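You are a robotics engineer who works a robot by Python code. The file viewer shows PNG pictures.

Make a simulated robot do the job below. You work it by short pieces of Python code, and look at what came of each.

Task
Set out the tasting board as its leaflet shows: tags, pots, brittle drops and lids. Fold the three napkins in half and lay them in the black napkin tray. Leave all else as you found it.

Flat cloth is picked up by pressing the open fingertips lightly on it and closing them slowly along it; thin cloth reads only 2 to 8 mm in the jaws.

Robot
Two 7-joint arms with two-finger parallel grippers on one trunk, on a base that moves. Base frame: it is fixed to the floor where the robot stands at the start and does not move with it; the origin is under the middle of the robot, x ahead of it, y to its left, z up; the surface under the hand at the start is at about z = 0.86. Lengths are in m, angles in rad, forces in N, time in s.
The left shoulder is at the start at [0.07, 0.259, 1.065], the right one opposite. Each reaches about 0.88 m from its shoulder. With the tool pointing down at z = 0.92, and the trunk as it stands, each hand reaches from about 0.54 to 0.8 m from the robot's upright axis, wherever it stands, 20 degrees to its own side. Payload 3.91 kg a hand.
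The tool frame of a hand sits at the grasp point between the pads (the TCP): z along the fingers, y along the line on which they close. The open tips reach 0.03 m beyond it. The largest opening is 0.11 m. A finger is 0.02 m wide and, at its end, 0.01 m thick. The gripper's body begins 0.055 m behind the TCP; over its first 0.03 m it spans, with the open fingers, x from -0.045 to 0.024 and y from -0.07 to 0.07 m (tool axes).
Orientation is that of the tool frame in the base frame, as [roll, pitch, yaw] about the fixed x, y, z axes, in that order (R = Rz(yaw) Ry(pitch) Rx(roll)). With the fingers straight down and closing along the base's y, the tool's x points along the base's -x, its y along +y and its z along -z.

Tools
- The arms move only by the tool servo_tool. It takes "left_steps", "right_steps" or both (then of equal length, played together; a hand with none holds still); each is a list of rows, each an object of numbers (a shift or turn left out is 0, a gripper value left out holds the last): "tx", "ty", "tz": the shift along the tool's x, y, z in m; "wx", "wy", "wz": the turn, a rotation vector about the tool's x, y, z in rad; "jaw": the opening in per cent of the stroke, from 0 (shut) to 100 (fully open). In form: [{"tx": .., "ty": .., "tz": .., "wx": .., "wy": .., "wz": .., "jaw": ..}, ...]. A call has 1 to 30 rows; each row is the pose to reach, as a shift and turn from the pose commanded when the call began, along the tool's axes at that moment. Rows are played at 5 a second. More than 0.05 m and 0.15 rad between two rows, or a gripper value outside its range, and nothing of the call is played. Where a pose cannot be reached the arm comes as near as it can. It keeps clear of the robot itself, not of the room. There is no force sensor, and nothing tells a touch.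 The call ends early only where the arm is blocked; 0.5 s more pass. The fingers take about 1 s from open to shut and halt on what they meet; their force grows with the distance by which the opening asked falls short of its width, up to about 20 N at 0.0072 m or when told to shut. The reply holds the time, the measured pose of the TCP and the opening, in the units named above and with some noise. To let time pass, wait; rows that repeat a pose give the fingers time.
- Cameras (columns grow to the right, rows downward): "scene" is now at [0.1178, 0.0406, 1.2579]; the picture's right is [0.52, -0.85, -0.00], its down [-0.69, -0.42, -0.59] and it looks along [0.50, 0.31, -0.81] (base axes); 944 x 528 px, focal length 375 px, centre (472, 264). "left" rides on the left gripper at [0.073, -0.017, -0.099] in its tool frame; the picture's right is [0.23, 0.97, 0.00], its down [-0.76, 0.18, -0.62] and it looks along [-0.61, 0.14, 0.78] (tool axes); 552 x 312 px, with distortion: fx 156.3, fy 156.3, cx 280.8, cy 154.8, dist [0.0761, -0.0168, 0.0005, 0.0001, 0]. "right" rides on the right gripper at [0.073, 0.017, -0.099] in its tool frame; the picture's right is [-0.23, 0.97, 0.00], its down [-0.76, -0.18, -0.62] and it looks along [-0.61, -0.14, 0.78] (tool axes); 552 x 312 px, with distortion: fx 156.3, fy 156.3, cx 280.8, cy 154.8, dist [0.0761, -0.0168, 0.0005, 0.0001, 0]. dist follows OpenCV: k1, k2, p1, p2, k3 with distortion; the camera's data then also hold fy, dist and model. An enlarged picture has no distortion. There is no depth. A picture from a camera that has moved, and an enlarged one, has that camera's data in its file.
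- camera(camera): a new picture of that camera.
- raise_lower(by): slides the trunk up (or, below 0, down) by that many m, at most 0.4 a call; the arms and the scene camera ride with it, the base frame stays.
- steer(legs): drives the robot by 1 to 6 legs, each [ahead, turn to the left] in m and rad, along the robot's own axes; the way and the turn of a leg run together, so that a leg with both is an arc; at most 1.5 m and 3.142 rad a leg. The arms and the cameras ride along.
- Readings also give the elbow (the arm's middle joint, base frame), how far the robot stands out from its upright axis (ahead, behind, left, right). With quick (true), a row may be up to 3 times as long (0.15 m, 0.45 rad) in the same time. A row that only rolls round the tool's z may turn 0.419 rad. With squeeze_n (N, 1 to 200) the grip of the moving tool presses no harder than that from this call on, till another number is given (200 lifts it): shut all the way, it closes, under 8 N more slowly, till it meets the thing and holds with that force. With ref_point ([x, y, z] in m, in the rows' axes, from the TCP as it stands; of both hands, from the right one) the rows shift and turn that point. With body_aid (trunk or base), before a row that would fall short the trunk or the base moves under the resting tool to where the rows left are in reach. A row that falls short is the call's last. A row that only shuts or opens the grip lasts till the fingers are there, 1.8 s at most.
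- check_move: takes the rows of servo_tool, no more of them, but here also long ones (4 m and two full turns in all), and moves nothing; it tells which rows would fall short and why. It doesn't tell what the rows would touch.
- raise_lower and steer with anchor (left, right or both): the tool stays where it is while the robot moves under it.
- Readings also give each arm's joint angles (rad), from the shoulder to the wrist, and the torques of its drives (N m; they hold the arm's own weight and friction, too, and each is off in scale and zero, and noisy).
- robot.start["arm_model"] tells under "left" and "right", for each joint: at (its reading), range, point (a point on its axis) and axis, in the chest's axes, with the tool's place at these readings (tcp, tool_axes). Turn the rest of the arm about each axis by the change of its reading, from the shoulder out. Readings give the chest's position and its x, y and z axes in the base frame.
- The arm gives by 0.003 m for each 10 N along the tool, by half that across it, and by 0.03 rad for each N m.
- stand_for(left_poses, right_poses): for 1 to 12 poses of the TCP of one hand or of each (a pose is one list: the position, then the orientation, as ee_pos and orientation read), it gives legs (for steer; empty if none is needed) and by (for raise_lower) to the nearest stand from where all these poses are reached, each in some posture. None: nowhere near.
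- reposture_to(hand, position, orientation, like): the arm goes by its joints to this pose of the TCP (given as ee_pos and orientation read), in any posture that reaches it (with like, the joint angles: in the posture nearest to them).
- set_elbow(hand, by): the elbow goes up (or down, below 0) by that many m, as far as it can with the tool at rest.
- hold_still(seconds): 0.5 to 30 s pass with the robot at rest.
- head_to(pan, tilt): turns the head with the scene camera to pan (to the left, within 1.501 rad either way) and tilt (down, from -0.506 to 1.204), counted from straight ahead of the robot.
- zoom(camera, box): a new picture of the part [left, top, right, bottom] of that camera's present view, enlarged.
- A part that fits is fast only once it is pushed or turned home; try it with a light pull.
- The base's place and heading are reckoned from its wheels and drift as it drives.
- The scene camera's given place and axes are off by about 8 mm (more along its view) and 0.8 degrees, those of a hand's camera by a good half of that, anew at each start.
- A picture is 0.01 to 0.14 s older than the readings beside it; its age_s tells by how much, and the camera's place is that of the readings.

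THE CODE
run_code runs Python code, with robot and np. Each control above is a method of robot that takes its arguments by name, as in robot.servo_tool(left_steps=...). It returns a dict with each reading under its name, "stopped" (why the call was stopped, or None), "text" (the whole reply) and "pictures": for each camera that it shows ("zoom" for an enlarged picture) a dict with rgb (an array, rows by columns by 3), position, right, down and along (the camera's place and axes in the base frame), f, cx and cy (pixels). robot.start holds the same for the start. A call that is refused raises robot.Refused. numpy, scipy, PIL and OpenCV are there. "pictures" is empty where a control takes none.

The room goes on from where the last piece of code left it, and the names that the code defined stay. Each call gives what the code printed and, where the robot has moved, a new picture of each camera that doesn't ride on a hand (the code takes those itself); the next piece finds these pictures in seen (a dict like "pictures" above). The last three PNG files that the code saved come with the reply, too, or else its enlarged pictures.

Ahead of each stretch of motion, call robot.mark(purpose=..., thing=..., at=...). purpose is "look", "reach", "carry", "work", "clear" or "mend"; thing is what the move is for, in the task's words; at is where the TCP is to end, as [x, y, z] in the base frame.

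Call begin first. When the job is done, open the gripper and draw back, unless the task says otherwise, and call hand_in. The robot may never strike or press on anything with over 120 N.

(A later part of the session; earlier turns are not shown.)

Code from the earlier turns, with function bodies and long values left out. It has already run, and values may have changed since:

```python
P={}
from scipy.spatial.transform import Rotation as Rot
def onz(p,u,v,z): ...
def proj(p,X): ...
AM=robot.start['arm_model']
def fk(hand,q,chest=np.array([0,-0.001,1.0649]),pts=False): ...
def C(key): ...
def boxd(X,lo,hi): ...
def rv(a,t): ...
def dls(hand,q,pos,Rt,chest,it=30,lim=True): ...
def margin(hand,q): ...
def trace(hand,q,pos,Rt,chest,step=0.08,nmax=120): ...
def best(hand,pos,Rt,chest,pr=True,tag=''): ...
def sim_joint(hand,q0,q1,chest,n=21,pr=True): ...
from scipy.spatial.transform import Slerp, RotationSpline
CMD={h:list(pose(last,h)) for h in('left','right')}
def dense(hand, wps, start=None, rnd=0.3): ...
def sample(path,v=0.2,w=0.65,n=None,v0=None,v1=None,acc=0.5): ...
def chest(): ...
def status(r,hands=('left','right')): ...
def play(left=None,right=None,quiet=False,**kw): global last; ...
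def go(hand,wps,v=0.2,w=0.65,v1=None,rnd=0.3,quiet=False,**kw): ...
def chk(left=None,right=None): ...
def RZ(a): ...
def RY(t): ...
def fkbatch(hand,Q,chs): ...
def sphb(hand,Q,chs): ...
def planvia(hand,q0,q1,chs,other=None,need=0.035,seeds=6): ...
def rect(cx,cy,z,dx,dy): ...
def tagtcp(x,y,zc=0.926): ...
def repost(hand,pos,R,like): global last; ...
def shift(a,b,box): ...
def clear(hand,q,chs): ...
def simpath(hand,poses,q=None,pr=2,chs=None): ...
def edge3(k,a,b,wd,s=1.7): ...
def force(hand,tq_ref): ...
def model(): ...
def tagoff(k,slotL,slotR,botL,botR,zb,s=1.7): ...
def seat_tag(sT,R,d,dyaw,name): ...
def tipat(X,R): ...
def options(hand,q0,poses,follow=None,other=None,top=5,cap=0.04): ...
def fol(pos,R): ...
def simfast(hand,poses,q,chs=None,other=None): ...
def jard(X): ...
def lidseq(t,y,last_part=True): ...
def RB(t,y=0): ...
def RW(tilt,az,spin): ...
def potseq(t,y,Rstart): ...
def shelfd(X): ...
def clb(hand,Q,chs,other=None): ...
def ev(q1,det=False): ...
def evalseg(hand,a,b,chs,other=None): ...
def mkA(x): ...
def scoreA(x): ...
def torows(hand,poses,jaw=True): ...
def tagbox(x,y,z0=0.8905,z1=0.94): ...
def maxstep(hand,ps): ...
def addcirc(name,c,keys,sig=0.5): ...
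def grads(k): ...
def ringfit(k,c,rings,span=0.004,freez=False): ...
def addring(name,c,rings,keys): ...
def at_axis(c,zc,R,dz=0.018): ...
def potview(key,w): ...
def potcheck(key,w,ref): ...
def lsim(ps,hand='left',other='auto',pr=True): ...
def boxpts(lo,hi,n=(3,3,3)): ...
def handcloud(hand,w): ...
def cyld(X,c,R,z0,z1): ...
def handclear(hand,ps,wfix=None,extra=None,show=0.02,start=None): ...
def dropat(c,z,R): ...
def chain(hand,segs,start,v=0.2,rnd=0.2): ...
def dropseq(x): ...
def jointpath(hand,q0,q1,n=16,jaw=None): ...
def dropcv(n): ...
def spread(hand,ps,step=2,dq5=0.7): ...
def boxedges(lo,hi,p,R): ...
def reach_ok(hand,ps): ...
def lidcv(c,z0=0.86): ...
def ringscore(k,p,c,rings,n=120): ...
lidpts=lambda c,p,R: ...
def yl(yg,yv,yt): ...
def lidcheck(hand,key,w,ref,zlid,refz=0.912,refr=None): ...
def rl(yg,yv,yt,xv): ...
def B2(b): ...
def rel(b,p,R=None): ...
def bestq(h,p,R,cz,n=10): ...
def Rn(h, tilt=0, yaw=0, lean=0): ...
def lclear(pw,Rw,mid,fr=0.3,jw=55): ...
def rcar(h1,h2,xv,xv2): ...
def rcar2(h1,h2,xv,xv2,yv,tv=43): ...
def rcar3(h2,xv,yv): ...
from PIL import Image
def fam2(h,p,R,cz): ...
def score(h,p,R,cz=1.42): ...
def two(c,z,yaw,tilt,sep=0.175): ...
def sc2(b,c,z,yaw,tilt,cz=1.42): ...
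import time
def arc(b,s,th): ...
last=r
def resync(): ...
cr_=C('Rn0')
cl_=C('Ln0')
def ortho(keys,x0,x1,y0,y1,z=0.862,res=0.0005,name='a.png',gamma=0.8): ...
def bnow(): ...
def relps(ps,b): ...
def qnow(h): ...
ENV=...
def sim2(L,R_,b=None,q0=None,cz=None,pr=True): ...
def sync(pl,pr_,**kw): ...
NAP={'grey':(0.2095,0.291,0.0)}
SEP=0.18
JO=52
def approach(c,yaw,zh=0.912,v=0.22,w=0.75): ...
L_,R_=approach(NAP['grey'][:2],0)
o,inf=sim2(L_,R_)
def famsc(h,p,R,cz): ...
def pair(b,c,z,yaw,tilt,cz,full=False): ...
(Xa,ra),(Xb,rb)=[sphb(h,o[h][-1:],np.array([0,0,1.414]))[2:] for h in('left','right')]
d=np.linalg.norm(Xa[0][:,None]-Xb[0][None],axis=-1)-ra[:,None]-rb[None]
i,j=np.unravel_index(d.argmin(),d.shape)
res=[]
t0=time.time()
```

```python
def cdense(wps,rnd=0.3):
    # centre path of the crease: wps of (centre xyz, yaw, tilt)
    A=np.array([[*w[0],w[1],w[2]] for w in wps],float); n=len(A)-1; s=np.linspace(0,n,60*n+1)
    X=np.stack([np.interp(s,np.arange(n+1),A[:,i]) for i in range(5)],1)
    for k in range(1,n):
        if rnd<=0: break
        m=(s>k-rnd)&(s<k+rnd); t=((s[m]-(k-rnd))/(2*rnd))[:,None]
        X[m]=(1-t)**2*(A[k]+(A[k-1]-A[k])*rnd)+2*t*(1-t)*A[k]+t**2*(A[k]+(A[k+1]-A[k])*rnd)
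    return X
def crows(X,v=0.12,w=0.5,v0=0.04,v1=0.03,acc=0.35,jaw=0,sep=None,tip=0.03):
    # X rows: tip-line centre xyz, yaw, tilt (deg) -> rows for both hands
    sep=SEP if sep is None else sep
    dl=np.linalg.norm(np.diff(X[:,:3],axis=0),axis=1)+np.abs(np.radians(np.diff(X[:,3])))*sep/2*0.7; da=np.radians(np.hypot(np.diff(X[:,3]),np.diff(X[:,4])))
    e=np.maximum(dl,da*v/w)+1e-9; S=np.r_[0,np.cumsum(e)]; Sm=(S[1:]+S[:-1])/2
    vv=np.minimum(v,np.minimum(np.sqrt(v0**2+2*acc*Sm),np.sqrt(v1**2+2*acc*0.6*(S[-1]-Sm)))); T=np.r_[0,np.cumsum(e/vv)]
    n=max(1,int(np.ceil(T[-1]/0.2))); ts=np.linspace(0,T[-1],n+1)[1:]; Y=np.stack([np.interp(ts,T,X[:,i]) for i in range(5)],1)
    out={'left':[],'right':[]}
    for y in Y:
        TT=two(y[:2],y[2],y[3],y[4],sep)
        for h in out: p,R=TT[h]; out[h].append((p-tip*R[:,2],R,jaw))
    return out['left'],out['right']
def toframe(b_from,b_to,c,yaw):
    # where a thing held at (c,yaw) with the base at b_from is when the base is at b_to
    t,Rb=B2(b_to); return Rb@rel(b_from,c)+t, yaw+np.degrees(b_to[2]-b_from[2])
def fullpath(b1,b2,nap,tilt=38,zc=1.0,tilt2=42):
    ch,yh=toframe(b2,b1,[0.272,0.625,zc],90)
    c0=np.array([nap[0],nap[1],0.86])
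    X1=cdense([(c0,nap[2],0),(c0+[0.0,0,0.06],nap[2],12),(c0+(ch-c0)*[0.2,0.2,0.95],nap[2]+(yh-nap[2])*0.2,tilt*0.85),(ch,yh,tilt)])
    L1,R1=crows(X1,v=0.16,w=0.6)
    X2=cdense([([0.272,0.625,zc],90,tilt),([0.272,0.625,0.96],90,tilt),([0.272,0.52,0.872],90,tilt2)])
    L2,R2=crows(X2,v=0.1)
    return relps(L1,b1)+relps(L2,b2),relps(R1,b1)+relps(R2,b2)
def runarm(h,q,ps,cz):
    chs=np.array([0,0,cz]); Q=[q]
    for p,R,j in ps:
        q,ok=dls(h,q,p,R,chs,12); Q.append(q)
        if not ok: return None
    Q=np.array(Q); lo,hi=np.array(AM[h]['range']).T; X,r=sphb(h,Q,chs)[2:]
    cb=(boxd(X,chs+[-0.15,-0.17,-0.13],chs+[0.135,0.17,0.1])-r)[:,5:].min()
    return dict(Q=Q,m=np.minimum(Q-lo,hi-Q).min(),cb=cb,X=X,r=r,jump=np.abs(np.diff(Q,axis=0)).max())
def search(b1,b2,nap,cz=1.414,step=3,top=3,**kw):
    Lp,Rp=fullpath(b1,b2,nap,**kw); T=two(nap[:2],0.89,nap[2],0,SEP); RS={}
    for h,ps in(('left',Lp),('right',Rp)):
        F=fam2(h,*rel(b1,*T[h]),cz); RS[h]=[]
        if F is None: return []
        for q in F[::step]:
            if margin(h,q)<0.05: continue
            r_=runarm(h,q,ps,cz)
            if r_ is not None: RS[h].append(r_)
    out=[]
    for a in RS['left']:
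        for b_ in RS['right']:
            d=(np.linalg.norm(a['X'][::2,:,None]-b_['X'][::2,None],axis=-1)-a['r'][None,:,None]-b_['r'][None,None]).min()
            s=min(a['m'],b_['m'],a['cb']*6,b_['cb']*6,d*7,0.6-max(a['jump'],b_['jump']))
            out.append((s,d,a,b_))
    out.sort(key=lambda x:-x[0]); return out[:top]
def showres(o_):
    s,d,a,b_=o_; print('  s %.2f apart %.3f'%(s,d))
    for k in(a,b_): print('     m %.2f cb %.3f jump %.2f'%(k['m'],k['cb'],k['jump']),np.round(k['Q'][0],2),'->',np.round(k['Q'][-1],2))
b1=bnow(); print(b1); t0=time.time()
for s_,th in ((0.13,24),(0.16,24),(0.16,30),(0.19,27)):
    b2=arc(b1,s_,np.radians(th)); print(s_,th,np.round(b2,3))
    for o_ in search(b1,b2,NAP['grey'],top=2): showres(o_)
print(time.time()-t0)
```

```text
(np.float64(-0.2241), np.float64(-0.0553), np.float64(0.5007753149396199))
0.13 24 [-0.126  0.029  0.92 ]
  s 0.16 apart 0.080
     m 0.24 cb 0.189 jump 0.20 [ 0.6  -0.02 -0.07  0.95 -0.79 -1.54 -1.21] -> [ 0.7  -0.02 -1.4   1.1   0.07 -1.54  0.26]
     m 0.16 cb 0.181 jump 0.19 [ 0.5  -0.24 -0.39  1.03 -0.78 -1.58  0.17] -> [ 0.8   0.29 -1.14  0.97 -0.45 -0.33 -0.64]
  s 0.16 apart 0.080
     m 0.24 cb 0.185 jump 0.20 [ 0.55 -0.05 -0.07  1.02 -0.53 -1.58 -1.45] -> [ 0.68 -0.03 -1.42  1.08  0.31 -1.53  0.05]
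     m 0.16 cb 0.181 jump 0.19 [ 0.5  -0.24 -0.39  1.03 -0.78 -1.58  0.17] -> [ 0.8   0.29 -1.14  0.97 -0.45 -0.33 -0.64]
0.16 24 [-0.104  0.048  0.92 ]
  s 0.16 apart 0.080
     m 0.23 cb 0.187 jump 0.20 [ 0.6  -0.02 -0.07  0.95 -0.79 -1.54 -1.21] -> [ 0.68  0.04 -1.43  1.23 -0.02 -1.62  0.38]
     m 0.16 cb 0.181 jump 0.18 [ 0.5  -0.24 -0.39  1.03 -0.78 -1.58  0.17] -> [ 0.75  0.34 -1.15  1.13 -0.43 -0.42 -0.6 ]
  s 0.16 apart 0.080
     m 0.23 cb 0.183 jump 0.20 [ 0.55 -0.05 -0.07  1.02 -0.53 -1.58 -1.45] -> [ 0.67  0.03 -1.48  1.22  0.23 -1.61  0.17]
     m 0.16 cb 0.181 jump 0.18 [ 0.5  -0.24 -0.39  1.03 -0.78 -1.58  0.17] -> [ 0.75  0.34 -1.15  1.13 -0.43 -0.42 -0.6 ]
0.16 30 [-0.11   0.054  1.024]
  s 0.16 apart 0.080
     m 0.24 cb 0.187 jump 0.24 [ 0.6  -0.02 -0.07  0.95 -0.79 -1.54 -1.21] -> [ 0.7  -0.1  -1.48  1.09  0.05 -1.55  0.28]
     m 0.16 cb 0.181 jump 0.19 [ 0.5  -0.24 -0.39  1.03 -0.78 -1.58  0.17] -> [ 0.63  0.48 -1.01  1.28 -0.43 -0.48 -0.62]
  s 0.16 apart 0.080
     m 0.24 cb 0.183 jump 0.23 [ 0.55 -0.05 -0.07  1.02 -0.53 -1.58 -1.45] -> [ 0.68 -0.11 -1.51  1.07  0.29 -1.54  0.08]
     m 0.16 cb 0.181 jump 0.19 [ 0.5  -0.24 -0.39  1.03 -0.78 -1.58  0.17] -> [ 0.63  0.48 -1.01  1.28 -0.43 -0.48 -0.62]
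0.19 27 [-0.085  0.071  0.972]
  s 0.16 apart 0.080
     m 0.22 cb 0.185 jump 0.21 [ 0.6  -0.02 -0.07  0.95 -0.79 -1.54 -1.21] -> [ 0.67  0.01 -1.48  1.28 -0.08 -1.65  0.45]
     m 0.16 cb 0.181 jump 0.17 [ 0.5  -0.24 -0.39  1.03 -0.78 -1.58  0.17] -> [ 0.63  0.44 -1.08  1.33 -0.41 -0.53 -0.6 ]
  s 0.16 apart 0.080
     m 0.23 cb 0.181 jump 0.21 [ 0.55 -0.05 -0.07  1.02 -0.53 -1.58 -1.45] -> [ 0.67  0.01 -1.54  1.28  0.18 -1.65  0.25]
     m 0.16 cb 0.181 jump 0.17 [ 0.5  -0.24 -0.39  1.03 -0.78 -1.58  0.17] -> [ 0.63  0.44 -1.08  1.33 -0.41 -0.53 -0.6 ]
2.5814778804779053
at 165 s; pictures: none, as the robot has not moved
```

```python
LIKE={'left':np.array([0.57,-0.03,-0.07,0.98,-0.65,-1.56,-1.33]),'right':np.array([0.5,-0.24,-0.39,1.05,-0.7,-1.58,0.1])}
def jeval(h,q0,q1,qo,b=None,cz=None):
    b=bnow() if b is None else b; cz=chest()[2] if cz is None else cz; chs=np.array([0,0,cz]); t,Rb=B2(b)
    Q=q0+(q1-q0)*np.linspace(0,1,25)[:,None]; pos,Rt,X,r=sphb(h,Q,chs); oh='right' if h=='left' else 'left'
    Xo,ro=sphb(oh,qo[None],chs)[2:]
    d=(np.linalg.norm(X[:,:,None]-Xo[0][None,None],axis=-1)-r[None,:,None]-ro[None,None]).min()
    cb=(boxd(X,chs+[-0.15,-0.17,-0.13],chs+[0.135,0.17,0.1])-r)[:,5:].min(); Xw=X@Rb.T+t
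    env={k:round(float((f(Xw)-r).min()),3) for k,f in ENV.items()}; env['table']=round(float((Xw[...,2]-r-0.86).min()),3)
    pw=pos@Rb.T+t; print(h,'other %.3f body %.3f'%(d,cb),{k:v for k,v in env.items() if v<0.09},'len %.3f straight %.3f'%(np.linalg.norm(np.diff(pw,axis=0),axis=1).sum(),np.linalg.norm(pw[-1]-pw[0])),'dq',np.round(q1-q0,2))
    return pw
T=two(NAP['grey'][:2],0.935,0,0,SEP); QH={}
for h in T:
    QH[h],ok=dls(h,LIKE[h],*rel(b1,*T[h]),np.array([0,0,chest()[2]]),40); print(h,ok,np.round(QH[h],2),'%.2f'%margin(h,QH[h]))
print('left first'); print(np.round(jeval('left',qnow('left'),QH['left'],qnow('right'))[::4],3)); print(np.round(jeval('right',qnow('right'),QH['right'],QH['left'])[::4],3))
print('right first'); jeval('right',qnow('right'),QH['right'],qnow('left')); jeval('left',qnow('left'),QH['left'],QH['right']);
```

```text
left True [ 0.57 -0.1   0.06  1.13 -0.74 -1.74 -1.34] 0.27
right True [ 0.46 -0.31 -0.27  1.19 -0.78 -1.78  0.08] 0.10
left first
left other 0.019 body 0.173 {'table': 0.041} len 0.381 straight 0.212 dq [-0.08 -0.94  1.64 -1.16 -1.74 -0.12 -0.56]
[[0.018 0.398 1.026]
 [0.106 0.413 1.047]
 [0.169 0.436 1.066]
 [0.206 0.459 1.066]
 [0.221 0.469 1.04 ]
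 [0.219 0.446 0.991]
 [0.209 0.381 0.935]]
right other 0.018 body 0.115 {'table': 0.041} len 0.219 straight 0.172 dq [-0.07 -0.29  0.94 -0.76 -0.09  0.03  1.52]
[[0.086 0.209 1.054]
 [0.129 0.223 1.05 ]
 [0.167 0.229 1.039]
 [0.197 0.227 1.021]
 [0.215 0.22  0.996]
 [0.22  0.21  0.967]
 [0.209 0.201 0.935]]
right first
right other 0.058 body 0.115 {'table': 0.041} len 0.219 straight 0.172 dq [-0.07 -0.29  0.94 -0.76 -0.09  0.03  1.52]
left other 0.080 body 0.173 {'table': 0.041} len 0.381 straight 0.212 dq [-0.08 -0.94  1.64 -1.16 -1.74 -0.12 -0.56]
at 165 s; pictures: none, as the robot has not moved
```

```python
T=two(NAP['grey'][:2],0.925,0,0,SEP)
for h in ('right','left'):
    q,ok=dls(h,QH[h],*rel(b1,*T[h]),np.array([0,0,chest()[2]]),40)
    robot.mark(purpose='reach',thing='grey napkin',at=[float(v) for v in T[h][0]])
    repost(h,*T[h],q)
def handpics(key,name='a.png',s=1.7):
    ims=[]
    for h in('left','right'):
        k=h[0].upper()+key; P[k]=robot.camera(camera=h)['pictures'][h]
        ims.append(np.array(Image.fromarray(P[k]['rgb']).resize((int(552*s),int(312*s)),Image.LANCZOS)))
    Image.fromarray(np.hstack(ims)).save(name)
handpics('g1')
ortho(['Lg1','Rg1'],0.05,0.37,0.13,0.45,name='b.png')
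```

```text
Traceback (most recent call last):
  File "code140", line 5, in <module>
    repost(h,*T[h],q)
    ~~~~~~^^^^^^^^^^^
  File "code33", line 4, in repost
    r=robot.reposture_to(hand=hand,position=[float(x) for x in pos],orientation=[float(x) for x in Rot.from_matrix(R).as_euler('xyz')],like=[float(x) for x in like])
Refused: it found no way there; nothing moved
at 165 s; pictures: scene
```

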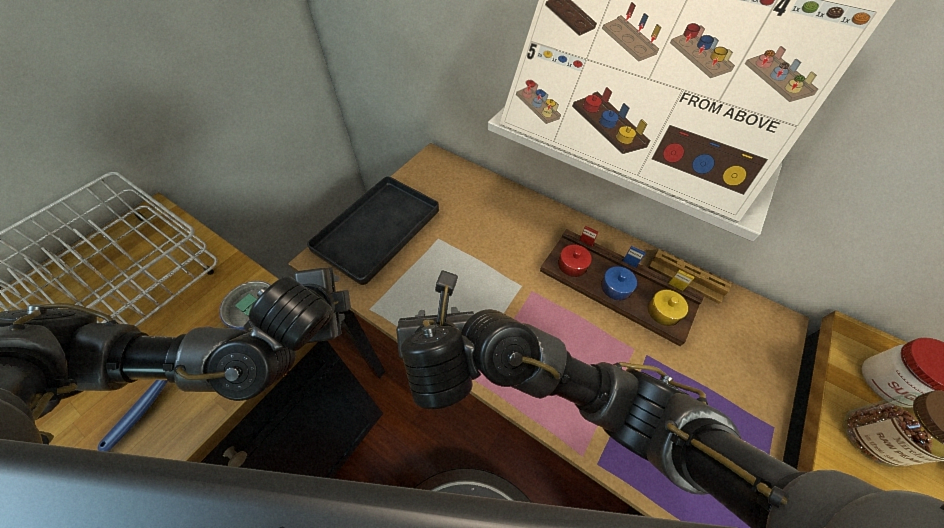

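```python
L_,R_=approach(NAP['grey'][:2],0,zh=0.925)
print(robot.check_move(right_steps=torows('right',R_,False))['text'])
print(robot.check_move(left_steps=torows('left',L_,False))['text'])
def P6(p,R): return [float(x) for x in p]+[float(x) for x in Rot.from_matrix(R).as_euler('xyz')]
Tp=two(NAP['grey'][:2],0.889,0,0,SEP)
print(robot.stand_for(left_poses=[P6(*T['left']),P6(*Tp['left'])],right_poses=[P6(*T['right']),P6(*Tp['right'])])['text'])
```

```text
right hand would fall short: row 15, 16, 17, 18 (row 15: the arm would meet the robot's body; short by 0.011 m and 0.14 rad; another posture of the arm reaches the last pose; with body_aid the robot looks for a place from which the rows are in reach)
every row is in reach
legs: []
by: -0.2
at 165 s; pictures: scene
```

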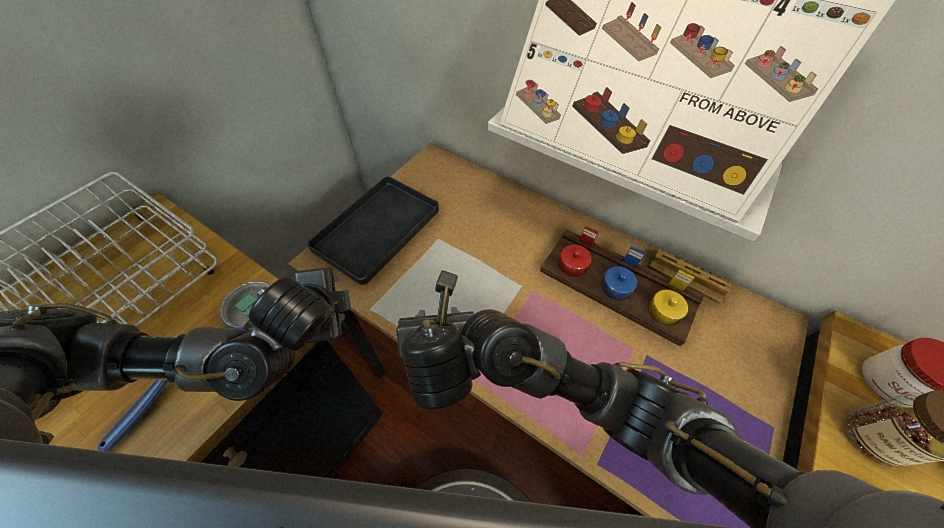

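```python
for z in (0.889,0.925):
    Tz=two(NAP['grey'][:2],z,0,0,SEP); F=fam2('right',*rel(b1,*Tz['right']),1.414); F=np.array(trace('right',F[len(F)//2],*rel(b1,*Tz['right']),np.array([0,0,1.414]),step=0.1))
    e=fkbatch('right',F,np.array([0,0,1.414]))[2][:,3]
    print(z,len(F)); print(np.round(np.c_[F,e][::4],2))
```

```text
0.889 65
[[ 0.47 -0.38 -0.56  0.95  1.   -1.53 -1.4   0.25 -0.1   1.12]
 [ 0.44 -0.32 -0.61  1.04  0.74 -1.59 -1.13  0.24 -0.12  1.11]
 [ 0.42 -0.28 -0.59  1.1   0.45 -1.61 -0.87  0.24 -0.14  1.1 ]
 [ 0.42 -0.26 -0.54  1.14  0.15 -1.62 -0.62  0.24 -0.15  1.09]
 [ 0.42 -0.25 -0.48  1.13 -0.16 -1.62 -0.37  0.24 -0.15  1.09]
 [ 0.45 -0.24 -0.43  1.1  -0.46 -1.61 -0.12  0.25 -0.16  1.1 ]
 [ 0.49 -0.24 -0.4   1.04 -0.75 -1.59  0.14  0.27 -0.16  1.11]
 [ 0.56 -0.23 -0.42  0.94 -1.01 -1.52  0.41  0.29 -0.16  1.12]
 [ 0.66 -0.2  -0.53  0.84 -1.21 -1.39  0.67  0.32 -0.17  1.14]
 [ 0.75 -0.17 -0.74  0.77 -1.3  -1.18  0.88  0.34 -0.17  1.16]
 [ 0.85 -0.15 -0.99  0.75 -1.33 -0.94  1.06  0.36 -0.18  1.18]
 [ 0.94 -0.14 -1.25  0.77 -1.32 -0.7   1.21  0.37 -0.18  1.2 ]
 [ 1.03 -0.14 -1.52  0.8  -1.26 -0.47  1.36  0.39 -0.18  1.22]
 [ 1.12 -0.16 -1.78  0.86 -1.18 -0.25  1.51  0.4  -0.17  1.25]
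 [ 1.21 -0.19 -2.04  0.92 -1.05 -0.06  1.68  0.41 -0.16  1.27]
 [ 1.3  -0.24 -2.28  0.99 -0.89  0.1   1.86  0.41 -0.15  1.3 ]
 [ 1.38 -0.3  -2.52  1.05 -0.69  0.22  2.05  0.41 -0.13  1.32]]
0.925 41
[[ 0.65 -0.27 -0.3   0.88 -1.45 -1.6   0.79  0.31 -0.15  1.14]
 [ 0.56 -0.3  -0.22  1.   -1.24 -1.7   0.52  0.29 -0.14  1.13]
 [ 0.49 -0.3  -0.25  1.11 -0.97 -1.73  0.26  0.27 -0.14  1.11]
 [ 0.45 -0.29 -0.32  1.18 -0.68 -1.74  0.01  0.25 -0.14  1.1 ]
 [ 0.42 -0.27 -0.4   1.23 -0.37 -1.74 -0.22  0.24 -0.15  1.1 ]
 [ 0.42 -0.26 -0.5   1.25 -0.06 -1.74 -0.45  0.24 -0.15  1.09]
 [ 0.43 -0.25 -0.59  1.24  0.25 -1.74 -0.69  0.24 -0.15  1.1 ]
 [ 0.45 -0.26 -0.66  1.21  0.56 -1.74 -0.92  0.25 -0.15  1.1 ]
 [ 0.48 -0.28 -0.72  1.14  0.86 -1.74 -1.17  0.26 -0.14  1.11]
 [ 0.52 -0.32 -0.74  1.04  1.14 -1.72 -1.42  0.27 -0.12  1.12]
 [ 0.56 -0.39 -0.68  0.92  1.38 -1.65 -1.69  0.27 -0.1   1.14]]
at 165 s; pictures: none, as the robot has not moved
```

```python
import copy
AM=copy.deepcopy(AM)
for h in('left','right'): AM[h]['range']=[list(x) for x in AM[h]['range']]; AM[h]['range'][1][0]=-0.21
b0=bnow(); res=[]
for s1,t1 in ((0.0,9),(0.04,10),(0.04,14),(0.07,12),(0.07,16),(0.10,18)):
    b1=arc(b0,s1,np.radians(t1))
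    for s2,hd in ((0.16,52),(0.19,52),(0.19,47),(0.16,57)):
        b2=arc(b1,s2-s1,np.radians(hd)-b1[2]); o_=search(b1,b2,NAP['grey'],top=1)
        if o_: res.append((o_[0][0],s1,t1,s2,hd,b1,b2,o_[0]))
res.sort(key=lambda x:-x[0])
for r_ in res[:8]: print(r_[1:5],np.round(r_[5],3),np.round(r_[6],3)); showres(r_[7])
```

```text
(0.0, 9, 0.16, 52) [-0.224 -0.055  0.658] [-0.111  0.057  0.908]
  s 0.06 apart 0.080
     m 0.08 cb 0.207 jump 0.31 [ 1.   -0.13 -0.73  0.26 -0.97 -0.91 -0.83] -> [ 0.71 -0.02 -1.32  1.15 -0.68 -1.61  0.93]
     m 0.06 cb 0.186 jump 0.14 [ 0.33 -0.15 -0.45  1.33  0.16 -1.7  -0.6 ] -> [ 0.44  0.06 -0.25  1.12 -0.57 -0.73 -1.41]
(0.0, 9, 0.19, 52) [-0.224 -0.055  0.658] [-0.09   0.078  0.908]
  s 0.06 apart 0.080
     m 0.08 cb 0.203 jump 0.31 [ 1.   -0.13 -0.73  0.26 -0.97 -0.91 -0.83] -> [ 0.66 -0.01 -1.25  1.21 -0.94 -1.69  1.15]
     m 0.06 cb 0.186 jump 0.14 [ 0.33 -0.15 -0.45  1.33  0.16 -1.7  -0.6 ] -> [ 0.35  0.05 -0.22  1.25 -0.58 -0.79 -1.41]
(0.0, 9, 0.16, 57) [-0.224 -0.055  0.658] [-0.116  0.062  0.995]
  s 0.06 apart 0.080
     m 0.08 cb 0.202 jump 0.31 [ 1.   -0.13 -0.73  0.26 -0.97 -0.91 -0.83] -> [ 0.74 -0.12 -1.41  1.05 -0.51 -1.55  0.78]
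     m 0.06 cb 0.186 jump 0.16 [ 0.33 -0.15 -0.45  1.33  0.16 -1.7  -0.6 ] -> [ 0.35  0.07 -0.06  1.23 -0.62 -0.79 -1.47]
(0.04, 14, 0.16, 57) [-0.192 -0.032  0.745] [-0.115  0.059  0.995]
  s 0.06 apart 0.080
     m 0.06 cb 0.202 jump 0.25 [ 0.93 -0.15 -0.81  0.45 -1.11 -0.95 -0.65] -> [ 0.74 -0.11 -1.41  1.06 -0.48 -1.55  0.76]
     m 0.07 cb 0.181 jump 0.13 [ 0.18 -0.13 -0.25  1.56 -0.38 -1.78 -0.18] -> [ 0.47  0.32 -0.58  1.23 -0.56 -0.59 -0.98]
(0.04, 14, 0.16, 52) [-0.192 -0.032  0.745] [-0.11   0.056  0.908]
  s 0.06 apart 0.080
     m 0.06 cb 0.207 jump 0.26 [ 0.93 -0.15 -0.81  0.45 -1.11 -0.95 -0.65] -> [ 0.71 -0.01 -1.32  1.16 -0.66 -1.61  0.92]
     m 0.07 cb 0.181 jump 0.14 [ 0.18 -0.13 -0.25  1.56 -0.38 -1.78 -0.18] -> [ 0.59  0.25 -0.75  1.12 -0.53 -0.53 -0.94]
(0.0, 9, 0.19, 47) [-0.224 -0.055  0.658] [-0.084  0.073  0.82 ]
  s 0.06 apart 0.080
     m 0.10 cb 0.198 jump 0.22 [ 0.82 -0.11 -0.38  0.56 -0.78 -1.28 -1.13] -> [ 0.6   0.15 -1.31  1.42 -0.37 -1.74  0.72]
     m 0.06 cb 0.185 jump 0.12 [ 0.33 -0.15 -0.37  1.34 -0.12 -1.7  -0.39] -> [ 0.52  0.12 -0.65  1.14 -0.54 -0.63 -1.11]
(0.04, 14, 0.19, 52) [-0.192 -0.032  0.745] [-0.09   0.078  0.908]
  s 0.05 apart 0.080
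     m 0.05 cb 0.191 jump 0.20 [ 0.76 -0.16 -0.45  0.66 -0.91 -1.32 -0.99] -> [ 0.65  0.05 -1.38  1.31 -0.35 -1.7   0.68]
     m 0.07 cb 0.181 jump 0.13 [ 0.18 -0.13 -0.25  1.56 -0.38 -1.78 -0.18] -> [ 0.5   0.28 -0.72  1.26 -0.53 -0.6  -0.94]
(0.04, 14, 0.19, 47) [-0.192 -0.032  0.745] [-0.085  0.074  0.82 ]
  s 0.05 apart 0.080
     m 0.05 cb 0.189 jump 0.19 [ 0.76 -0.16 -0.45  0.66 -0.91 -1.32 -0.99] -> [ 0.6   0.14 -1.27  1.4  -0.51 -1.75  0.81]
     m 0.07 cb 0.181 jump 0.14 [ 0.18 -0.13 -0.25  1.56 -0.38 -1.78 -0.18] -> [ 0.6   0.2  -0.87  1.14 -0.51 -0.55 -0.9 ]
at 165 s; pictures: none, as the robot has not moved
```

```python
LEAN=0
def two(c,z,yaw,tilt,sep=0.175):
    # TCP poses; with a lean the TCP is shifted so that the fingertips stay sep apart
    u=np.array([-np.sin(np.radians(yaw)),np.cos(np.radians(yaw)),0]); c=np.array([c[0],c[1],z])
    return {'left':(c+u*sep/2,Rn('left',tilt,yaw,LEAN)),'right':(c-u*sep/2,Rn('right',tilt,yaw,LEAN))}
def tips(c,z,yaw,tilt,sep=None):
    T=two(c,z,yaw,tilt,SEP if sep is None else sep); return {h:(p-0.03*R[:,2],R) for h,(p,R) in T.items()}
def search(b1,b2,nap,cz=1.414,step=3,top=3,**kw):
    Lp,Rp=fullpath(b1,b2,nap,**kw); T=tips(nap[:2],0.86,nap[2],0); RS={}
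    for h,ps in(('left',Lp),('right',Rp)):
        F=fam2(h,*rel(b1,*T[h]),cz); RS[h]=[]
        if F is None: return []
        for q in F[::step]:
            if margin(h,q)<0.03: continue
            r_=runarm(h,q,ps,cz)
            if r_ is not None: RS[h].append(r_)
    out=[]
    for a in RS['left']:
        for b_ in RS['right']:
            d=(np.linalg.norm(a['X'][::2,:,None]-b_['X'][::2,None],axis=-1)-a['r'][None,:,None]-b_['r'][None,None]).min()
            s=min(a['m'],b_['m'],a['cb']*6,b_['cb']*6,d*7,0.6-max(a['jump'],b_['jump']))+0.1*(a['m']+b_['m'])
            out.append((s,d,a,b_))
    out.sort(key=lambda x:-x[0]); return out[:top]
for LEAN in (10,18):
    res=[]
    for s1,t1 in ((0,0),(0.0,8),(0.04,10),(0.07,12)):
        b1=arc(b0,s1,np.radians(t1))
        for s2,hd in ((0.16,52),(0.19,52),(0.16,57)):
            b2=arc(b1,s2-s1,np.radians(hd)-b1[2]); o_=search(b1,b2,NAP['grey'],top=1)
            if o_: res.append((o_[0][0],s1,t1,s2,hd,b1,b2,o_[0]))
    res.sort(key=lambda x:-x[0]); print('LEAN',LEAN)
    for r_ in res[:3]+[r for r in res if r[2]==0][:1]: print(r_[1:5],np.round(r_[5],3),np.round(r_[6],3)); showres(r_[7])
```

```text
LEAN 10
(0, 0, 0.16, 57) [-0.224 -0.055  0.501] [-0.108  0.052  0.995]
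  s 0.24 apart 0.116
     m 0.20 cb 0.210 jump 0.28 [ 1.07  0.13 -1.3   0.47 -1.24 -0.21 -0.29] -> [ 0.83 -0.   -1.58  1.22 -0.68 -1.4   1.09]
     m 0.20 cb 0.239 jump 0.26 [ 1.13  0.   -1.81  1.15 -0.98 -0.31  1.58] -> [ 1.19  0.42 -2.19  1.16  0.02 -0.04  0.16]
(0, 0, 0.16, 52) [-0.224 -0.055  0.501] [-0.103  0.048  0.908]
  s 0.16 apart 0.116
     m 0.12 cb 0.216 jump 0.30 [ 1.03  0.12 -1.05  0.42 -1.27 -0.42 -0.43] -> [ 0.78  0.11 -1.5   1.33 -0.69 -1.47  1.1 ]
     m 0.19 cb 0.239 jump 0.24 [ 1.13  0.   -1.81  1.15 -0.98 -0.31  1.58] -> [ 1.18  0.27 -2.2   1.03 -0.01  0.03  0.17]
(0.07, 12, 0.16, 52) [-0.167 -0.016  0.71 ] [-0.105  0.049  0.908]
  s 0.11 apart 0.116
     m 0.11 cb 0.215 jump 0.26 [ 1.   -0.02 -1.18  0.6  -1.3  -0.45 -0.29] -> [ 0.79  0.1  -1.51  1.32 -0.76 -1.46  1.16]
     m 0.09 cb 0.176 jump 0.20 [ 0.03 -0.11 -0.3   1.73 -0.13 -1.64 -0.44] -> [ 0.54  0.02 -0.08  0.89 -0.81 -0.69 -1.47]
(0, 0, 0.16, 57) [-0.224 -0.055  0.501] [-0.108  0.052  0.995]
  s 0.24 apart 0.116
     m 0.20 cb 0.210 jump 0.28 [ 1.07  0.13 -1.3   0.47 -1.24 -0.21 -0.29] -> [ 0.83 -0.   -1.58  1.22 -0.68 -1.4   1.09]
     m 0.20 cb 0.239 jump 0.26 [ 1.13  0.   -1.81  1.15 -0.98 -0.31  1.58] -> [ 1.19  0.42 -2.19  1.16  0.02 -0.04  0.16]
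LEAN 18
(0.07, 12, 0.19, 52) [-0.167 -0.016  0.71 ] [-0.084  0.071  0.908]
  s 0.05 apart 0.144
     m 0.07 cb 0.219 jump 0.46 [ 1.06 -0.14 -1.    0.1  -1.26 -0.39 -0.68] -> [ 0.82  0.22 -1.75  1.55 -0.29 -1.46  0.94]
     m 0.04 cb 0.164 jump 0.20 [ 0.06 -0.17  0.02  1.69 -1.24 -1.49  0.36] -> [ 0.7   0.28 -0.82  0.92 -0.82 -0.16 -0.85]
(0.07, 12, 0.16, 57) [-0.167 -0.016  0.71 ] [-0.108  0.052  0.995]
  s 0.05 apart 0.144
     m 0.07 cb 0.213 jump 0.47 [ 1.06 -0.14 -1.    0.1  -1.26 -0.39 -0.68] -> [ 0.8   0.12 -1.71  1.38 -0.05 -1.34  0.61]
     m 0.04 cb 0.165 jump 0.23 [ 0.06 -0.17  0.02  1.69 -1.24 -1.49  0.36] -> [ 0.68  0.32 -0.65  0.86 -0.87 -0.18 -0.94]
(0, 0, 0.19, 52) [-0.224 -0.055  0.501] [-0.08   0.067  0.908]
  s 0.04 apart 0.144
     m 0.01 cb 0.221 jump 0.34 [ 0.92  0.08 -0.14  0.26 -1.1  -1.07 -1.05] -> [ 0.8   0.25 -1.77  1.56 -0.08 -1.46  0.76]
     m 0.31 cb 0.238 jump 0.24 [ 1.07  0.12 -1.74  1.29 -0.85 -0.41  1.49] -> [ 1.14  0.33 -2.11  1.05 -0.04  0.17  0.08]
(0, 0, 0.19, 52) [-0.224 -0.055  0.501] [-0.08   0.067  0.908]
  s 0.04 apart 0.144
     m 0.01 cb 0.221 jump 0.34 [ 0.92  0.08 -0.14  0.26 -1.1  -1.07 -1.05] -> [ 0.8   0.25 -1.77  1.56 -0.08 -1.46  0.76]
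     m 0.31 cb 0.238 jump 0.24 [ 1.07  0.12 -1.74  1.29 -0.85 -0.41  1.49] -> [ 1.14  0.33 -2.11  1.05 -0.04  0.17  0.08]
at 165 s; pictures: none, as the robot has not moved
```

```python
def fam2(h,p,R,cz):
    chs=np.array([0,0,cz]); F=[]
    for q0 in ([1.1,0.1,-1.8,1.1,-0.9,-0.3,1.2],[1.1,0.1,-1.5,0.8,-1.0,-0.3,-0.2],[0.4,0.05,-0.5,1.5,0,-1.6,-1.4],[0.8,0.3,-1.3,1.4,0,-1.2,-0.5],[0.4,0.05,-0.5,1.5,0,-1.6,0.5],[1.4,0.4,-2.1,1.4,0,0.3,0],[1.4,0.4,-2.1,1.4,0,0.3,-1.5],[1.4,0.4,-2.1,1.4,0,0.3,1.5]):
        q,ok=dls(h,np.array(q0),p,R,chs,40)
        if ok and all(np.abs(q-f).max()>0.15 for f in F): F+=trace(h,q,p,R,chs,step=0.12,nmax=50)
    return np.array(F) if F else None
res=[]; t0=time.time()
for LEAN in (0,5,10):
  for cz in (1.414,1.36,1.30):
    for s2,hd in ((0.16,57),(0.13,54)):
        b2=arc(b0,s2,np.radians(hd)-b0[2]); o_=search(b0,b2,NAP['grey'],cz=cz,top=1)
        if o_: res.append((o_[0][0],LEAN,cz,s2,hd,b2,o_[0]))
res.sort(key=lambda x:-x[0])
for r_ in res[:12]: print(r_[1:5],np.round(r_[5],3)); showres(r_[6])
print(time.time()-t0)
```

```text
(10, 1.414, 0.16, 57) [-0.108  0.052  0.995]
  s 0.23 apart 0.116
     m 0.19 cb 0.210 jump 0.28 [ 1.09  0.14 -1.42  0.5  -1.22 -0.12 -0.22] -> [ 0.84 -0.01 -1.6   1.21 -0.74 -1.39  1.16]
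     m 0.19 cb 0.240 jump 0.25 [ 1.15 -0.   -1.86  1.16 -0.96 -0.29  1.61] -> [ 1.2   0.41 -2.24  1.16  0.05 -0.04  0.2 ]
(10, 1.414, 0.13, 54) [-0.127  0.03   0.942]
  s 0.23 apart 0.116
     m 0.23 cb 0.217 jump 0.29 [ 1.09  0.14 -1.42  0.5  -1.22 -0.12 -0.22] -> [ 0.85  0.02 -1.56  1.17 -0.66 -1.35  1.07]
     m 0.19 cb 0.240 jump 0.25 [ 1.15 -0.   -1.86  1.16 -0.96 -0.29  1.61] -> [ 1.18  0.28 -2.22  0.92  0.01  0.12  0.21]
(5, 1.414, 0.16, 57) [-0.108  0.052  0.995]
  s 0.13 apart 0.099
     m 0.13 cb 0.208 jump 0.26 [ 1.01  0.15 -1.13  0.58 -1.27 -0.47 -0.28] -> [ 0.81 -0.07 -1.49  1.12 -0.79 -1.45  1.11]
     m 0.10 cb 0.240 jump 0.24 [ 1.19 -0.09 -1.94  1.06 -1.01 -0.18  1.66] -> [ 1.26  0.36 -2.37  1.22  0.09 -0.19  0.29]
(5, 1.414, 0.13, 54) [-0.127  0.03   0.942]
  s 0.12 apart 0.099
     m 0.15 cb 0.214 jump 0.27 [ 1.01  0.15 -1.13  0.58 -1.27 -0.47 -0.28] -> [ 0.82 -0.03 -1.46  1.08 -0.68 -1.42  1.  ]
     m 0.10 cb 0.240 jump 0.23 [ 1.19 -0.09 -1.94  1.06 -1.01 -0.18  1.66] -> [ 1.23  0.25 -2.34  0.99  0.05 -0.03  0.31]
(5, 1.36, 0.16, 57) [-0.108  0.052  0.995]
  s 0.10 apart 0.054
     m 0.09 cb 0.176 jump 0.23 [ 0.56 -0.1  -0.18  1.17  0.46 -1.79 -2.32] -> [ 0.72 -0.06 -1.65  1.25  1.07 -1.64 -0.57]
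     m 0.10 cb 0.247 jump 0.25 [ 1.32 -0.06 -1.96  1.24 -1.06 -0.14  1.81] -> [ 1.36  0.44 -2.3   1.4  -0.01 -0.24  0.28]
(5, 1.36, 0.13, 54) [-0.127  0.03   0.942]
  s 0.10 apart 0.053
     m 0.08 cb 0.178 jump 0.21 [ 0.56 -0.1  -0.18  1.17  0.46 -1.79 -2.32] -> [ 0.68 -0.08 -1.5   1.16  1.15 -1.55 -0.74]
     m 0.09 cb 0.248 jump 0.25 [ 1.32 -0.06 -1.96  1.24 -1.06 -0.14  1.81] -> [ 1.35  0.33 -2.29  1.2  -0.04 -0.1   0.3 ]
(10, 1.36, 0.13, 54) [-0.127  0.03   0.942]
  s 0.09 apart 0.116
     m 0.07 cb 0.227 jump 0.19 [ 1.39  0.23 -2.11  1.01 -0.92  0.3   0.38] -> [ 1.18 -0.14 -1.95  1.19 -1.33 -0.98  2.03]
     m 0.18 cb 0.250 jump 0.27 [ 1.27  0.02 -1.88  1.33 -1.02 -0.25  1.77] -> [ 1.29  0.36 -2.17  1.13 -0.09  0.04  0.2 ]
(0, 1.414, 0.13, 54) [-0.127  0.03   0.942]
  s 0.05 apart 0.074
     m 0.07 cb 0.214 jump 0.25 [ 0.99  0.16 -1.13  0.68 -1.27 -0.59 -0.21] -> [ 0.83 -0.11 -1.41  0.94 -0.8  -1.43  1.07]
     m 0.04 cb 0.235 jump 0.23 [ 1.16 -0.17 -1.89  0.89 -1.13 -0.16  1.59] -> [ 1.23  0.25 -2.3   1.05 -0.   -0.17  0.29]
(0, 1.414, 0.16, 57) [-0.108  0.052  0.995]
  s 0.05 apart 0.073
     m 0.05 cb 0.192 jump 0.21 [ 0.63 -0.   -0.1   0.89 -0.93 -1.49 -1.06] -> [ 0.7  -0.06 -1.45  1.13 -0.1  -1.57  0.42]
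     m 0.04 cb 0.235 jump 0.23 [ 1.16 -0.17 -1.89  0.89 -1.13 -0.16  1.59] -> [ 1.25  0.36 -2.32  1.26  0.04 -0.32  0.28]
(10, 1.36, 0.16, 57) [-0.108  0.052  0.995]
  s 0.05 apart 0.070
     m 0.03 cb 0.172 jump 0.22 [ 0.59 -0.12 -0.1   1.11  0.54 -1.81 -2.46] -> [ 0.64 -0.08 -1.56  1.26  1.33 -1.48 -0.89]
     m 0.18 cb 0.249 jump 0.27 [ 1.27  0.02 -1.88  1.33 -1.02 -0.25  1.77] -> [ 1.3   0.49 -2.17  1.34 -0.06 -0.1   0.18]
(0, 1.3, 0.13, 54) [-0.127  0.03   0.942]
  s 0.04 apart 0.043
     m 0.03 cb 0.180 jump 0.22 [ 0.56 -0.07 -0.19  1.38  0.11 -1.94 -1.98] -> [ 0.81  0.02 -1.42  1.41  0.4  -1.84 -0.1 ]
     m 0.04 cb 0.244 jump 0.24 [ 1.43 -0.1  -1.9   1.26 -1.23 -0.04  1.88] -> [ 1.45  0.39 -2.19  1.41 -0.21 -0.28  0.32]
(0, 1.3, 0.16, 57) [-0.108  0.052  0.995]
  s 0.03 apart 0.043
     m 0.03 cb 0.178 jump 0.23 [ 0.56 -0.07 -0.19  1.38  0.11 -1.94 -1.98] -> [ 0.8  -0.01 -1.46  1.46  0.33 -1.87 -0.02]
     m 0.03 cb 0.242 jump 0.25 [ 1.43 -0.1  -1.9   1.26 -1.23 -0.04  1.88] -> [ 1.45  0.5  -2.18  1.59 -0.2  -0.42  0.31]
5.851273536682129
at 165 s; pictures: none, as the robot has not moved
```

```python
LEAN=10; b1=bnow(); chs=np.array([0,0,chest()[2]])
LIKE={'left':np.array([1.09,0.14,-1.42,0.5,-1.22,-0.12,-0.22]),'right':np.array([1.15,0,-1.86,1.16,-0.96,-0.29,1.61])}
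T0=tips(NAP['grey'][:2],0.86,0,0); TH=tips(NAP['grey'][:2],0.895,0,0); QH={}
for h in TH:
    q=dls(h,LIKE[h],*rel(b1,*T0[h]),chs,40)[0]
    for z in np.linspace(0.865,0.895,5): q,ok=dls(h,q,*rel(b1,*tips(NAP['grey'][:2],z,0,0)[h]),chs,40)
    QH[h]=q; print(h,ok,np.round(q,2),'%.2f'%margin(h,q),np.round(fk(h,q,chs,True)[2][3],2))
print('left first'); print(np.round(jeval('left',qnow('left'),QH['left'],qnow('right'))[::4],3)); print(np.round(jeval('right',qnow('right'),QH['right'],QH['left'])[::4],3))
print('right first'); jeval('right',qnow('right'),QH['right'],qnow('left')); jeval('left',qnow('left'),QH['left'],QH['right']);
```

```text
left True [ 1.12  0.21 -1.36  0.7  -1.31 -0.18 -0.11] 0.16 [0.41 0.31 1.26]
right True [ 1.2   0.02 -1.82  1.26 -1.03 -0.3   1.69] 0.23 [ 0.42 -0.24  1.27]
left first
left other 0.024 body 0.173 {'lcounter': 0.081, 'table': -0.004} len 0.379 straight 0.217 dq [ 0.47 -0.63  0.22 -1.59 -2.31  1.44  0.68]
[[0.018 0.398 1.026]
 [0.12  0.409 1.017]
 [0.204 0.409 0.996]
 [0.258 0.409 0.962]
 [0.275 0.411 0.926]
 [0.255 0.408 0.908]
 [0.209 0.386 0.925]]
right other 0.036 body 0.115 {'table': 0.018} len 0.263 straight 0.179 dq [ 0.68  0.04 -0.61 -0.69 -0.34  1.51  3.13]
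[[0.086 0.209 1.054]
 [0.078 0.242 1.029]
 [0.077 0.259 0.998]
 [0.09  0.26  0.966]
 [0.118 0.247 0.939]
 [0.159 0.225 0.924]
 [0.209 0.196 0.925]]
right first
right other 0.026 body 0.115 {'table': 0.018} len 0.263 straight 0.179 dq [ 0.68  0.04 -0.61 -0.69 -0.34  1.51  3.13]
left other 0.083 body 0.173 {'lcounter': 0.081, 'table': -0.004} len 0.379 straight 0.217 dq [ 0.47 -0.63  0.22 -1.59 -2.31  1.44  0.68]
at 165 s; pictures: none, as the robot has not moved
```

```python
def hoverq(h,like,nap,zt,b=None,tilt=0):
    b=bnow() if b is None else b; chs=np.array([0,0,chest()[2]])
    q=dls(h,like,*rel(b,*tips(nap[:2],0.86,nap[2],0)[h]),chs,40)[0]
    for f in np.linspace(0.1,1,10): T=tips(nap[:2],0.86+(zt-0.86)*f,nap[2],tilt*f)[h]; q,ok=dls(h,q,*rel(b,*T),chs,40)
    return q,T,ok
for zt in (0.92,0.935,0.95):
    for h in('left','right'):
        QH[h],TH[h],ok=hoverq(h,LIKE[h],NAP['grey'],zt); print(zt,h,ok,np.round(QH[h],2),'%.2f'%margin(h,QH[h]))
    jeval('right',qnow('right'),QH['right'],qnow('left')); jeval('left',qnow('left'),QH['left'],QH['right'])
```

```text
0.92 left True [ 1.14  0.25 -1.33  0.8  -1.37 -0.21 -0.04] 0.10
0.92 right True [ 1.24  0.04 -1.79  1.33 -1.09 -0.3   1.74] 0.25
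right other 0.027 body 0.115 {'table': 0.038} len 0.248 straight 0.162 dq [ 0.72  0.05 -0.58 -0.63 -0.39  1.51  3.18]
left other 0.079 body 0.173 {'lcounter': 0.083, 'table': 0.016} len 0.369 straight 0.206 dq [ 0.49 -0.59  0.25 -1.49 -2.37  1.42  0.74]
0.935 left True [ 1.16  0.27 -1.31  0.85 -1.4  -0.21 -0.  ] 0.06
0.935 right True [ 1.27  0.05 -1.78  1.36 -1.12 -0.29  1.77] 0.26
right other 0.027 body 0.115 {'table': 0.05} len 0.240 straight 0.153 dq [ 0.74  0.06 -0.57 -0.59 -0.42  1.52  3.21]
left other 0.077 body 0.173 {'lcounter': 0.085, 'table': 0.028} len 0.365 straight 0.201 dq [ 0.51 -0.57  0.27 -1.44 -2.41  1.41  0.78]
0.95 left True [ 1.17  0.28 -1.3   0.89 -1.44 -0.22  0.03] 0.03
0.95 right True [ 1.29  0.05 -1.76  1.4  -1.15 -0.28  1.8 ] 0.26
right other 0.028 body 0.115 {'table': 0.06} len 0.233 straight 0.145 dq [ 0.77  0.07 -0.55 -0.56 -0.45  1.52  3.24]
left other 0.075 body 0.173 {'lcounter': 0.086, 'table': 0.04} len 0.363 straight 0.197 dq [ 0.52 -0.56  0.29 -1.4  -2.44  1.41  0.81]
at 165 s; pictures: none, as the robot has not moved
```

```python
b2=arc(b1,0.145,np.radians(55)-b1[2]); print(b2)
Lp,Rp=fullpath(b1,b2,NAP['grey']); TH=tips(NAP['grey'][:2],0.935,0,0)
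for h,ps in(('left',Lp),('right',Rp)):
    F=np.array(trace(h,QH[h] if False else hoverq(h,LIKE[h],NAP['grey'],0.935)[0],*rel(b1,*TH[h]),chs,step=0.15))
    dn=[(*rel(b1,*tips(NAP['grey'][:2],z,0,0)[h]),0) for z in np.linspace(0.925,0.86,6)]
    for q in F:
        r_=runarm(h,q,dn+ps,chs[2])
        if r_ is not None and r_['m']>0.05: print(h,np.round(q,2),'m %.2f j%d jump %.2f'%(r_['m'],np.minimum(r_['Q']-np.array(AM[h]['range'])[:,0],np.array(AM[h]['range'])[:,1]-r_['Q']).min(0).argmin()+1,r_['jump']),np.round(r_['Q'][6],2),np.round(r_['Q'][-1],2))
```

```text
(np.float64(-0.11703022405008962), np.float64(0.04058674508823962), np.float64(0.9599310885968813))
left [ 1.47  0.24 -2.2   1.1  -0.85  0.34  0.48] m 0.06 j2 jump 0.21 [ 1.3   0.14 -2.26  0.84 -0.76  0.4   0.41] [ 1.06 -0.15 -1.96  1.08 -1.11 -1.06  1.82]
left [ 1.43  0.25 -2.11  1.08 -0.93  0.3   0.41] m 0.09 j2 jump 0.22 [ 1.28  0.15 -2.18  0.81 -0.83  0.37  0.33] [ 1.03 -0.12 -1.89  1.09 -1.09 -1.11  1.75]
left [ 1.4   0.26 -2.01  1.05 -1.01  0.25  0.35] m 0.11 j2 jump 0.23 [ 1.26  0.16 -2.09  0.77 -0.9   0.32  0.26] [ 1.   -0.1  -1.83  1.1  -1.06 -1.17  1.67]
left [ 1.36  0.27 -1.91  1.02 -1.08  0.2   0.3 ] m 0.13 j5 jump 0.24 [ 1.23  0.16 -2.    0.73 -0.96  0.28  0.19] [ 0.97 -0.07 -1.77  1.11 -1.03 -1.21  1.58]
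left [ 1.33  0.28 -1.82  0.99 -1.14  0.14  0.24] m 0.12 j5 jump 0.25 [ 1.2   0.16 -1.91  0.7  -1.02  0.22  0.12] [ 0.94 -0.05 -1.71  1.13 -0.98 -1.26  1.5 ]
left [ 1.29  0.28 -1.72  0.96 -1.2   0.08  0.19] m 0.11 j5 jump 0.26 [ 1.18  0.16 -1.81  0.66 -1.08  0.17  0.04] [ 0.92 -0.03 -1.67  1.14 -0.93 -1.29  1.42]
left [ 1.26  0.28 -1.62  0.94 -1.26  0.01  0.13] m 0.11 j5 jump 0.26 [ 1.16  0.15 -1.72  0.61 -1.12  0.1  -0.03] [ 0.9  -0.02 -1.64  1.16 -0.87 -1.32  1.33]
left [ 1.22  0.28 -1.52  0.91 -1.31 -0.06  0.09] m 0.13 j5 jump 0.27 [ 1.13  0.15 -1.62  0.57 -1.16  0.03 -0.09] [ 0.88 -0.   -1.61  1.17 -0.82 -1.34  1.26]
left [ 1.19  0.27 -1.41  0.88 -1.36 -0.14  0.04] m 0.11 j5 jump 0.28 [ 1.11  0.14 -1.52  0.53 -1.2  -0.04 -0.16] [ 0.86  0.01 -1.59  1.19 -0.76 -1.36  1.19]
left [ 1.16  0.27 -1.31  0.85 -1.4  -0.21 -0.  ] m 0.06 j5 jump 0.29 [ 1.09  0.13 -1.41  0.5  -1.22 -0.12 -0.23] [ 0.85  0.02 -1.57  1.2  -0.71 -1.38  1.12]
right [ 1.37  0.01 -1.97  1.4  -0.98 -0.19  1.87] m 0.12 j3 jump 0.24 [ 1.23 -0.04 -2.05  1.19 -0.85 -0.18  1.74] [ 1.25  0.27 -2.44  1.03  0.16  0.03  0.37]
right [ 1.32  0.03 -1.87  1.38 -1.05 -0.24  1.82] m 0.16 j2 jump 0.24 [ 1.19 -0.02 -1.95  1.17 -0.91 -0.23  1.67] [ 1.23  0.3  -2.34  1.03  0.09  0.04  0.29]
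right [ 1.27  0.05 -1.78  1.36 -1.12 -0.29  1.77] m 0.19 j2 jump 0.25 [ 1.15 -0.   -1.86  1.16 -0.96 -0.29  1.61] [ 1.2   0.33 -2.23  1.03  0.03  0.05  0.21]
right [ 1.22  0.06 -1.68  1.35 -1.18 -0.35  1.72] m 0.20 j5 jump 0.25 [ 1.1   0.01 -1.76  1.14 -1.01 -0.35  1.55] [ 1.16  0.35 -2.13  1.03 -0.04  0.05  0.12]
right [ 1.16  0.06 -1.58  1.33 -1.25 -0.41  1.67] m 0.14 j5 jump 0.26 [ 1.06  0.02 -1.66  1.13 -1.06 -0.41  1.49] [ 1.13  0.37 -2.02  1.03 -0.1   0.04  0.04]
right [ 1.11  0.06 -1.48  1.31 -1.31 -0.47  1.63] m 0.09 j5 jump 0.27 [ 1.01  0.03 -1.56  1.11 -1.1  -0.47  1.42] [ 1.09  0.38 -1.91  1.03 -0.16  0.03 -0.04]
at 165 s; pictures: none, as the robot has not moved
```

```python
QH={'left':np.array([1.3,0.28,-1.74,0.97,-1.19,0.09,0.2]),'right':np.array([1.25,0.055,-1.73,1.355,-1.15,-0.32,1.745])}
for h in QH: QH[h]=dls(h,QH[h],*rel(b1,*TH[h]),chs,40)[0]
jeval('right',qnow('right'),QH['right'],qnow('left')); jeval('left',qnow('left'),QH['left'],QH['right'])
def handpics(key,name='a.png',s=1.7):
    ims=[]
    for h in('left','right'):
        k=h[0].upper()+key; P[k]=robot.camera(camera=h)['pictures'][h]
        ims.append(np.array(Image.fromarray(P[k]['rgb']).resize((int(552*s),int(312*s)),Image.LANCZOS)))
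    Image.fromarray(np.hstack(ims)).save(name)
for h in ('right','left'):
    robot.mark(purpose='reach',thing='grey napkin',at=[float(v) for v in TH[h][0]])
    repost(h,*TH[h],QH[h])
handpics('g1')
ortho(['Lg1','Rg1'],0.05,0.37,0.13,0.45,name='b.png')
```

```text
right other 0.030 body 0.115 {'table': 0.05} len 0.234 straight 0.153 dq [ 0.72  0.07 -0.52 -0.6  -0.45  1.49  3.19]
left other 0.053 body 0.173 {'lcounter': 0.088, 'table': 0.012} len 0.369 straight 0.201 dq [ 0.65 -0.56 -0.16 -1.32 -2.19  1.72  0.98]
t 168.9 stopped None [] chest [-0.2239, -0.0551, 1.4142]
right [0.2103 0.196  0.9644] err [ 0.8  0.2 -0.1] [ 0.001 -0.002 -0.005] w 0.044 q [ 1.22  0.06 -1.69  1.35 -1.17 -0.35  1.73] elb [0.269, -0.071, 1.281] shelf 0.068
t 172.0 stopped None [] chest [-0.224, -0.0553, 1.415]
left [0.2094 0.3865 0.9645] err [-0.1  0.3 -0. ] [-0.    -0.002  0.   ] w 0.0607 q [ 1.3   0.28 -1.73  0.97 -1.19  0.08  0.19] elb [-0.012, 0.445, 1.309] shelf -0.031
at 172 s; pictures: scene, a.png, b.png
```

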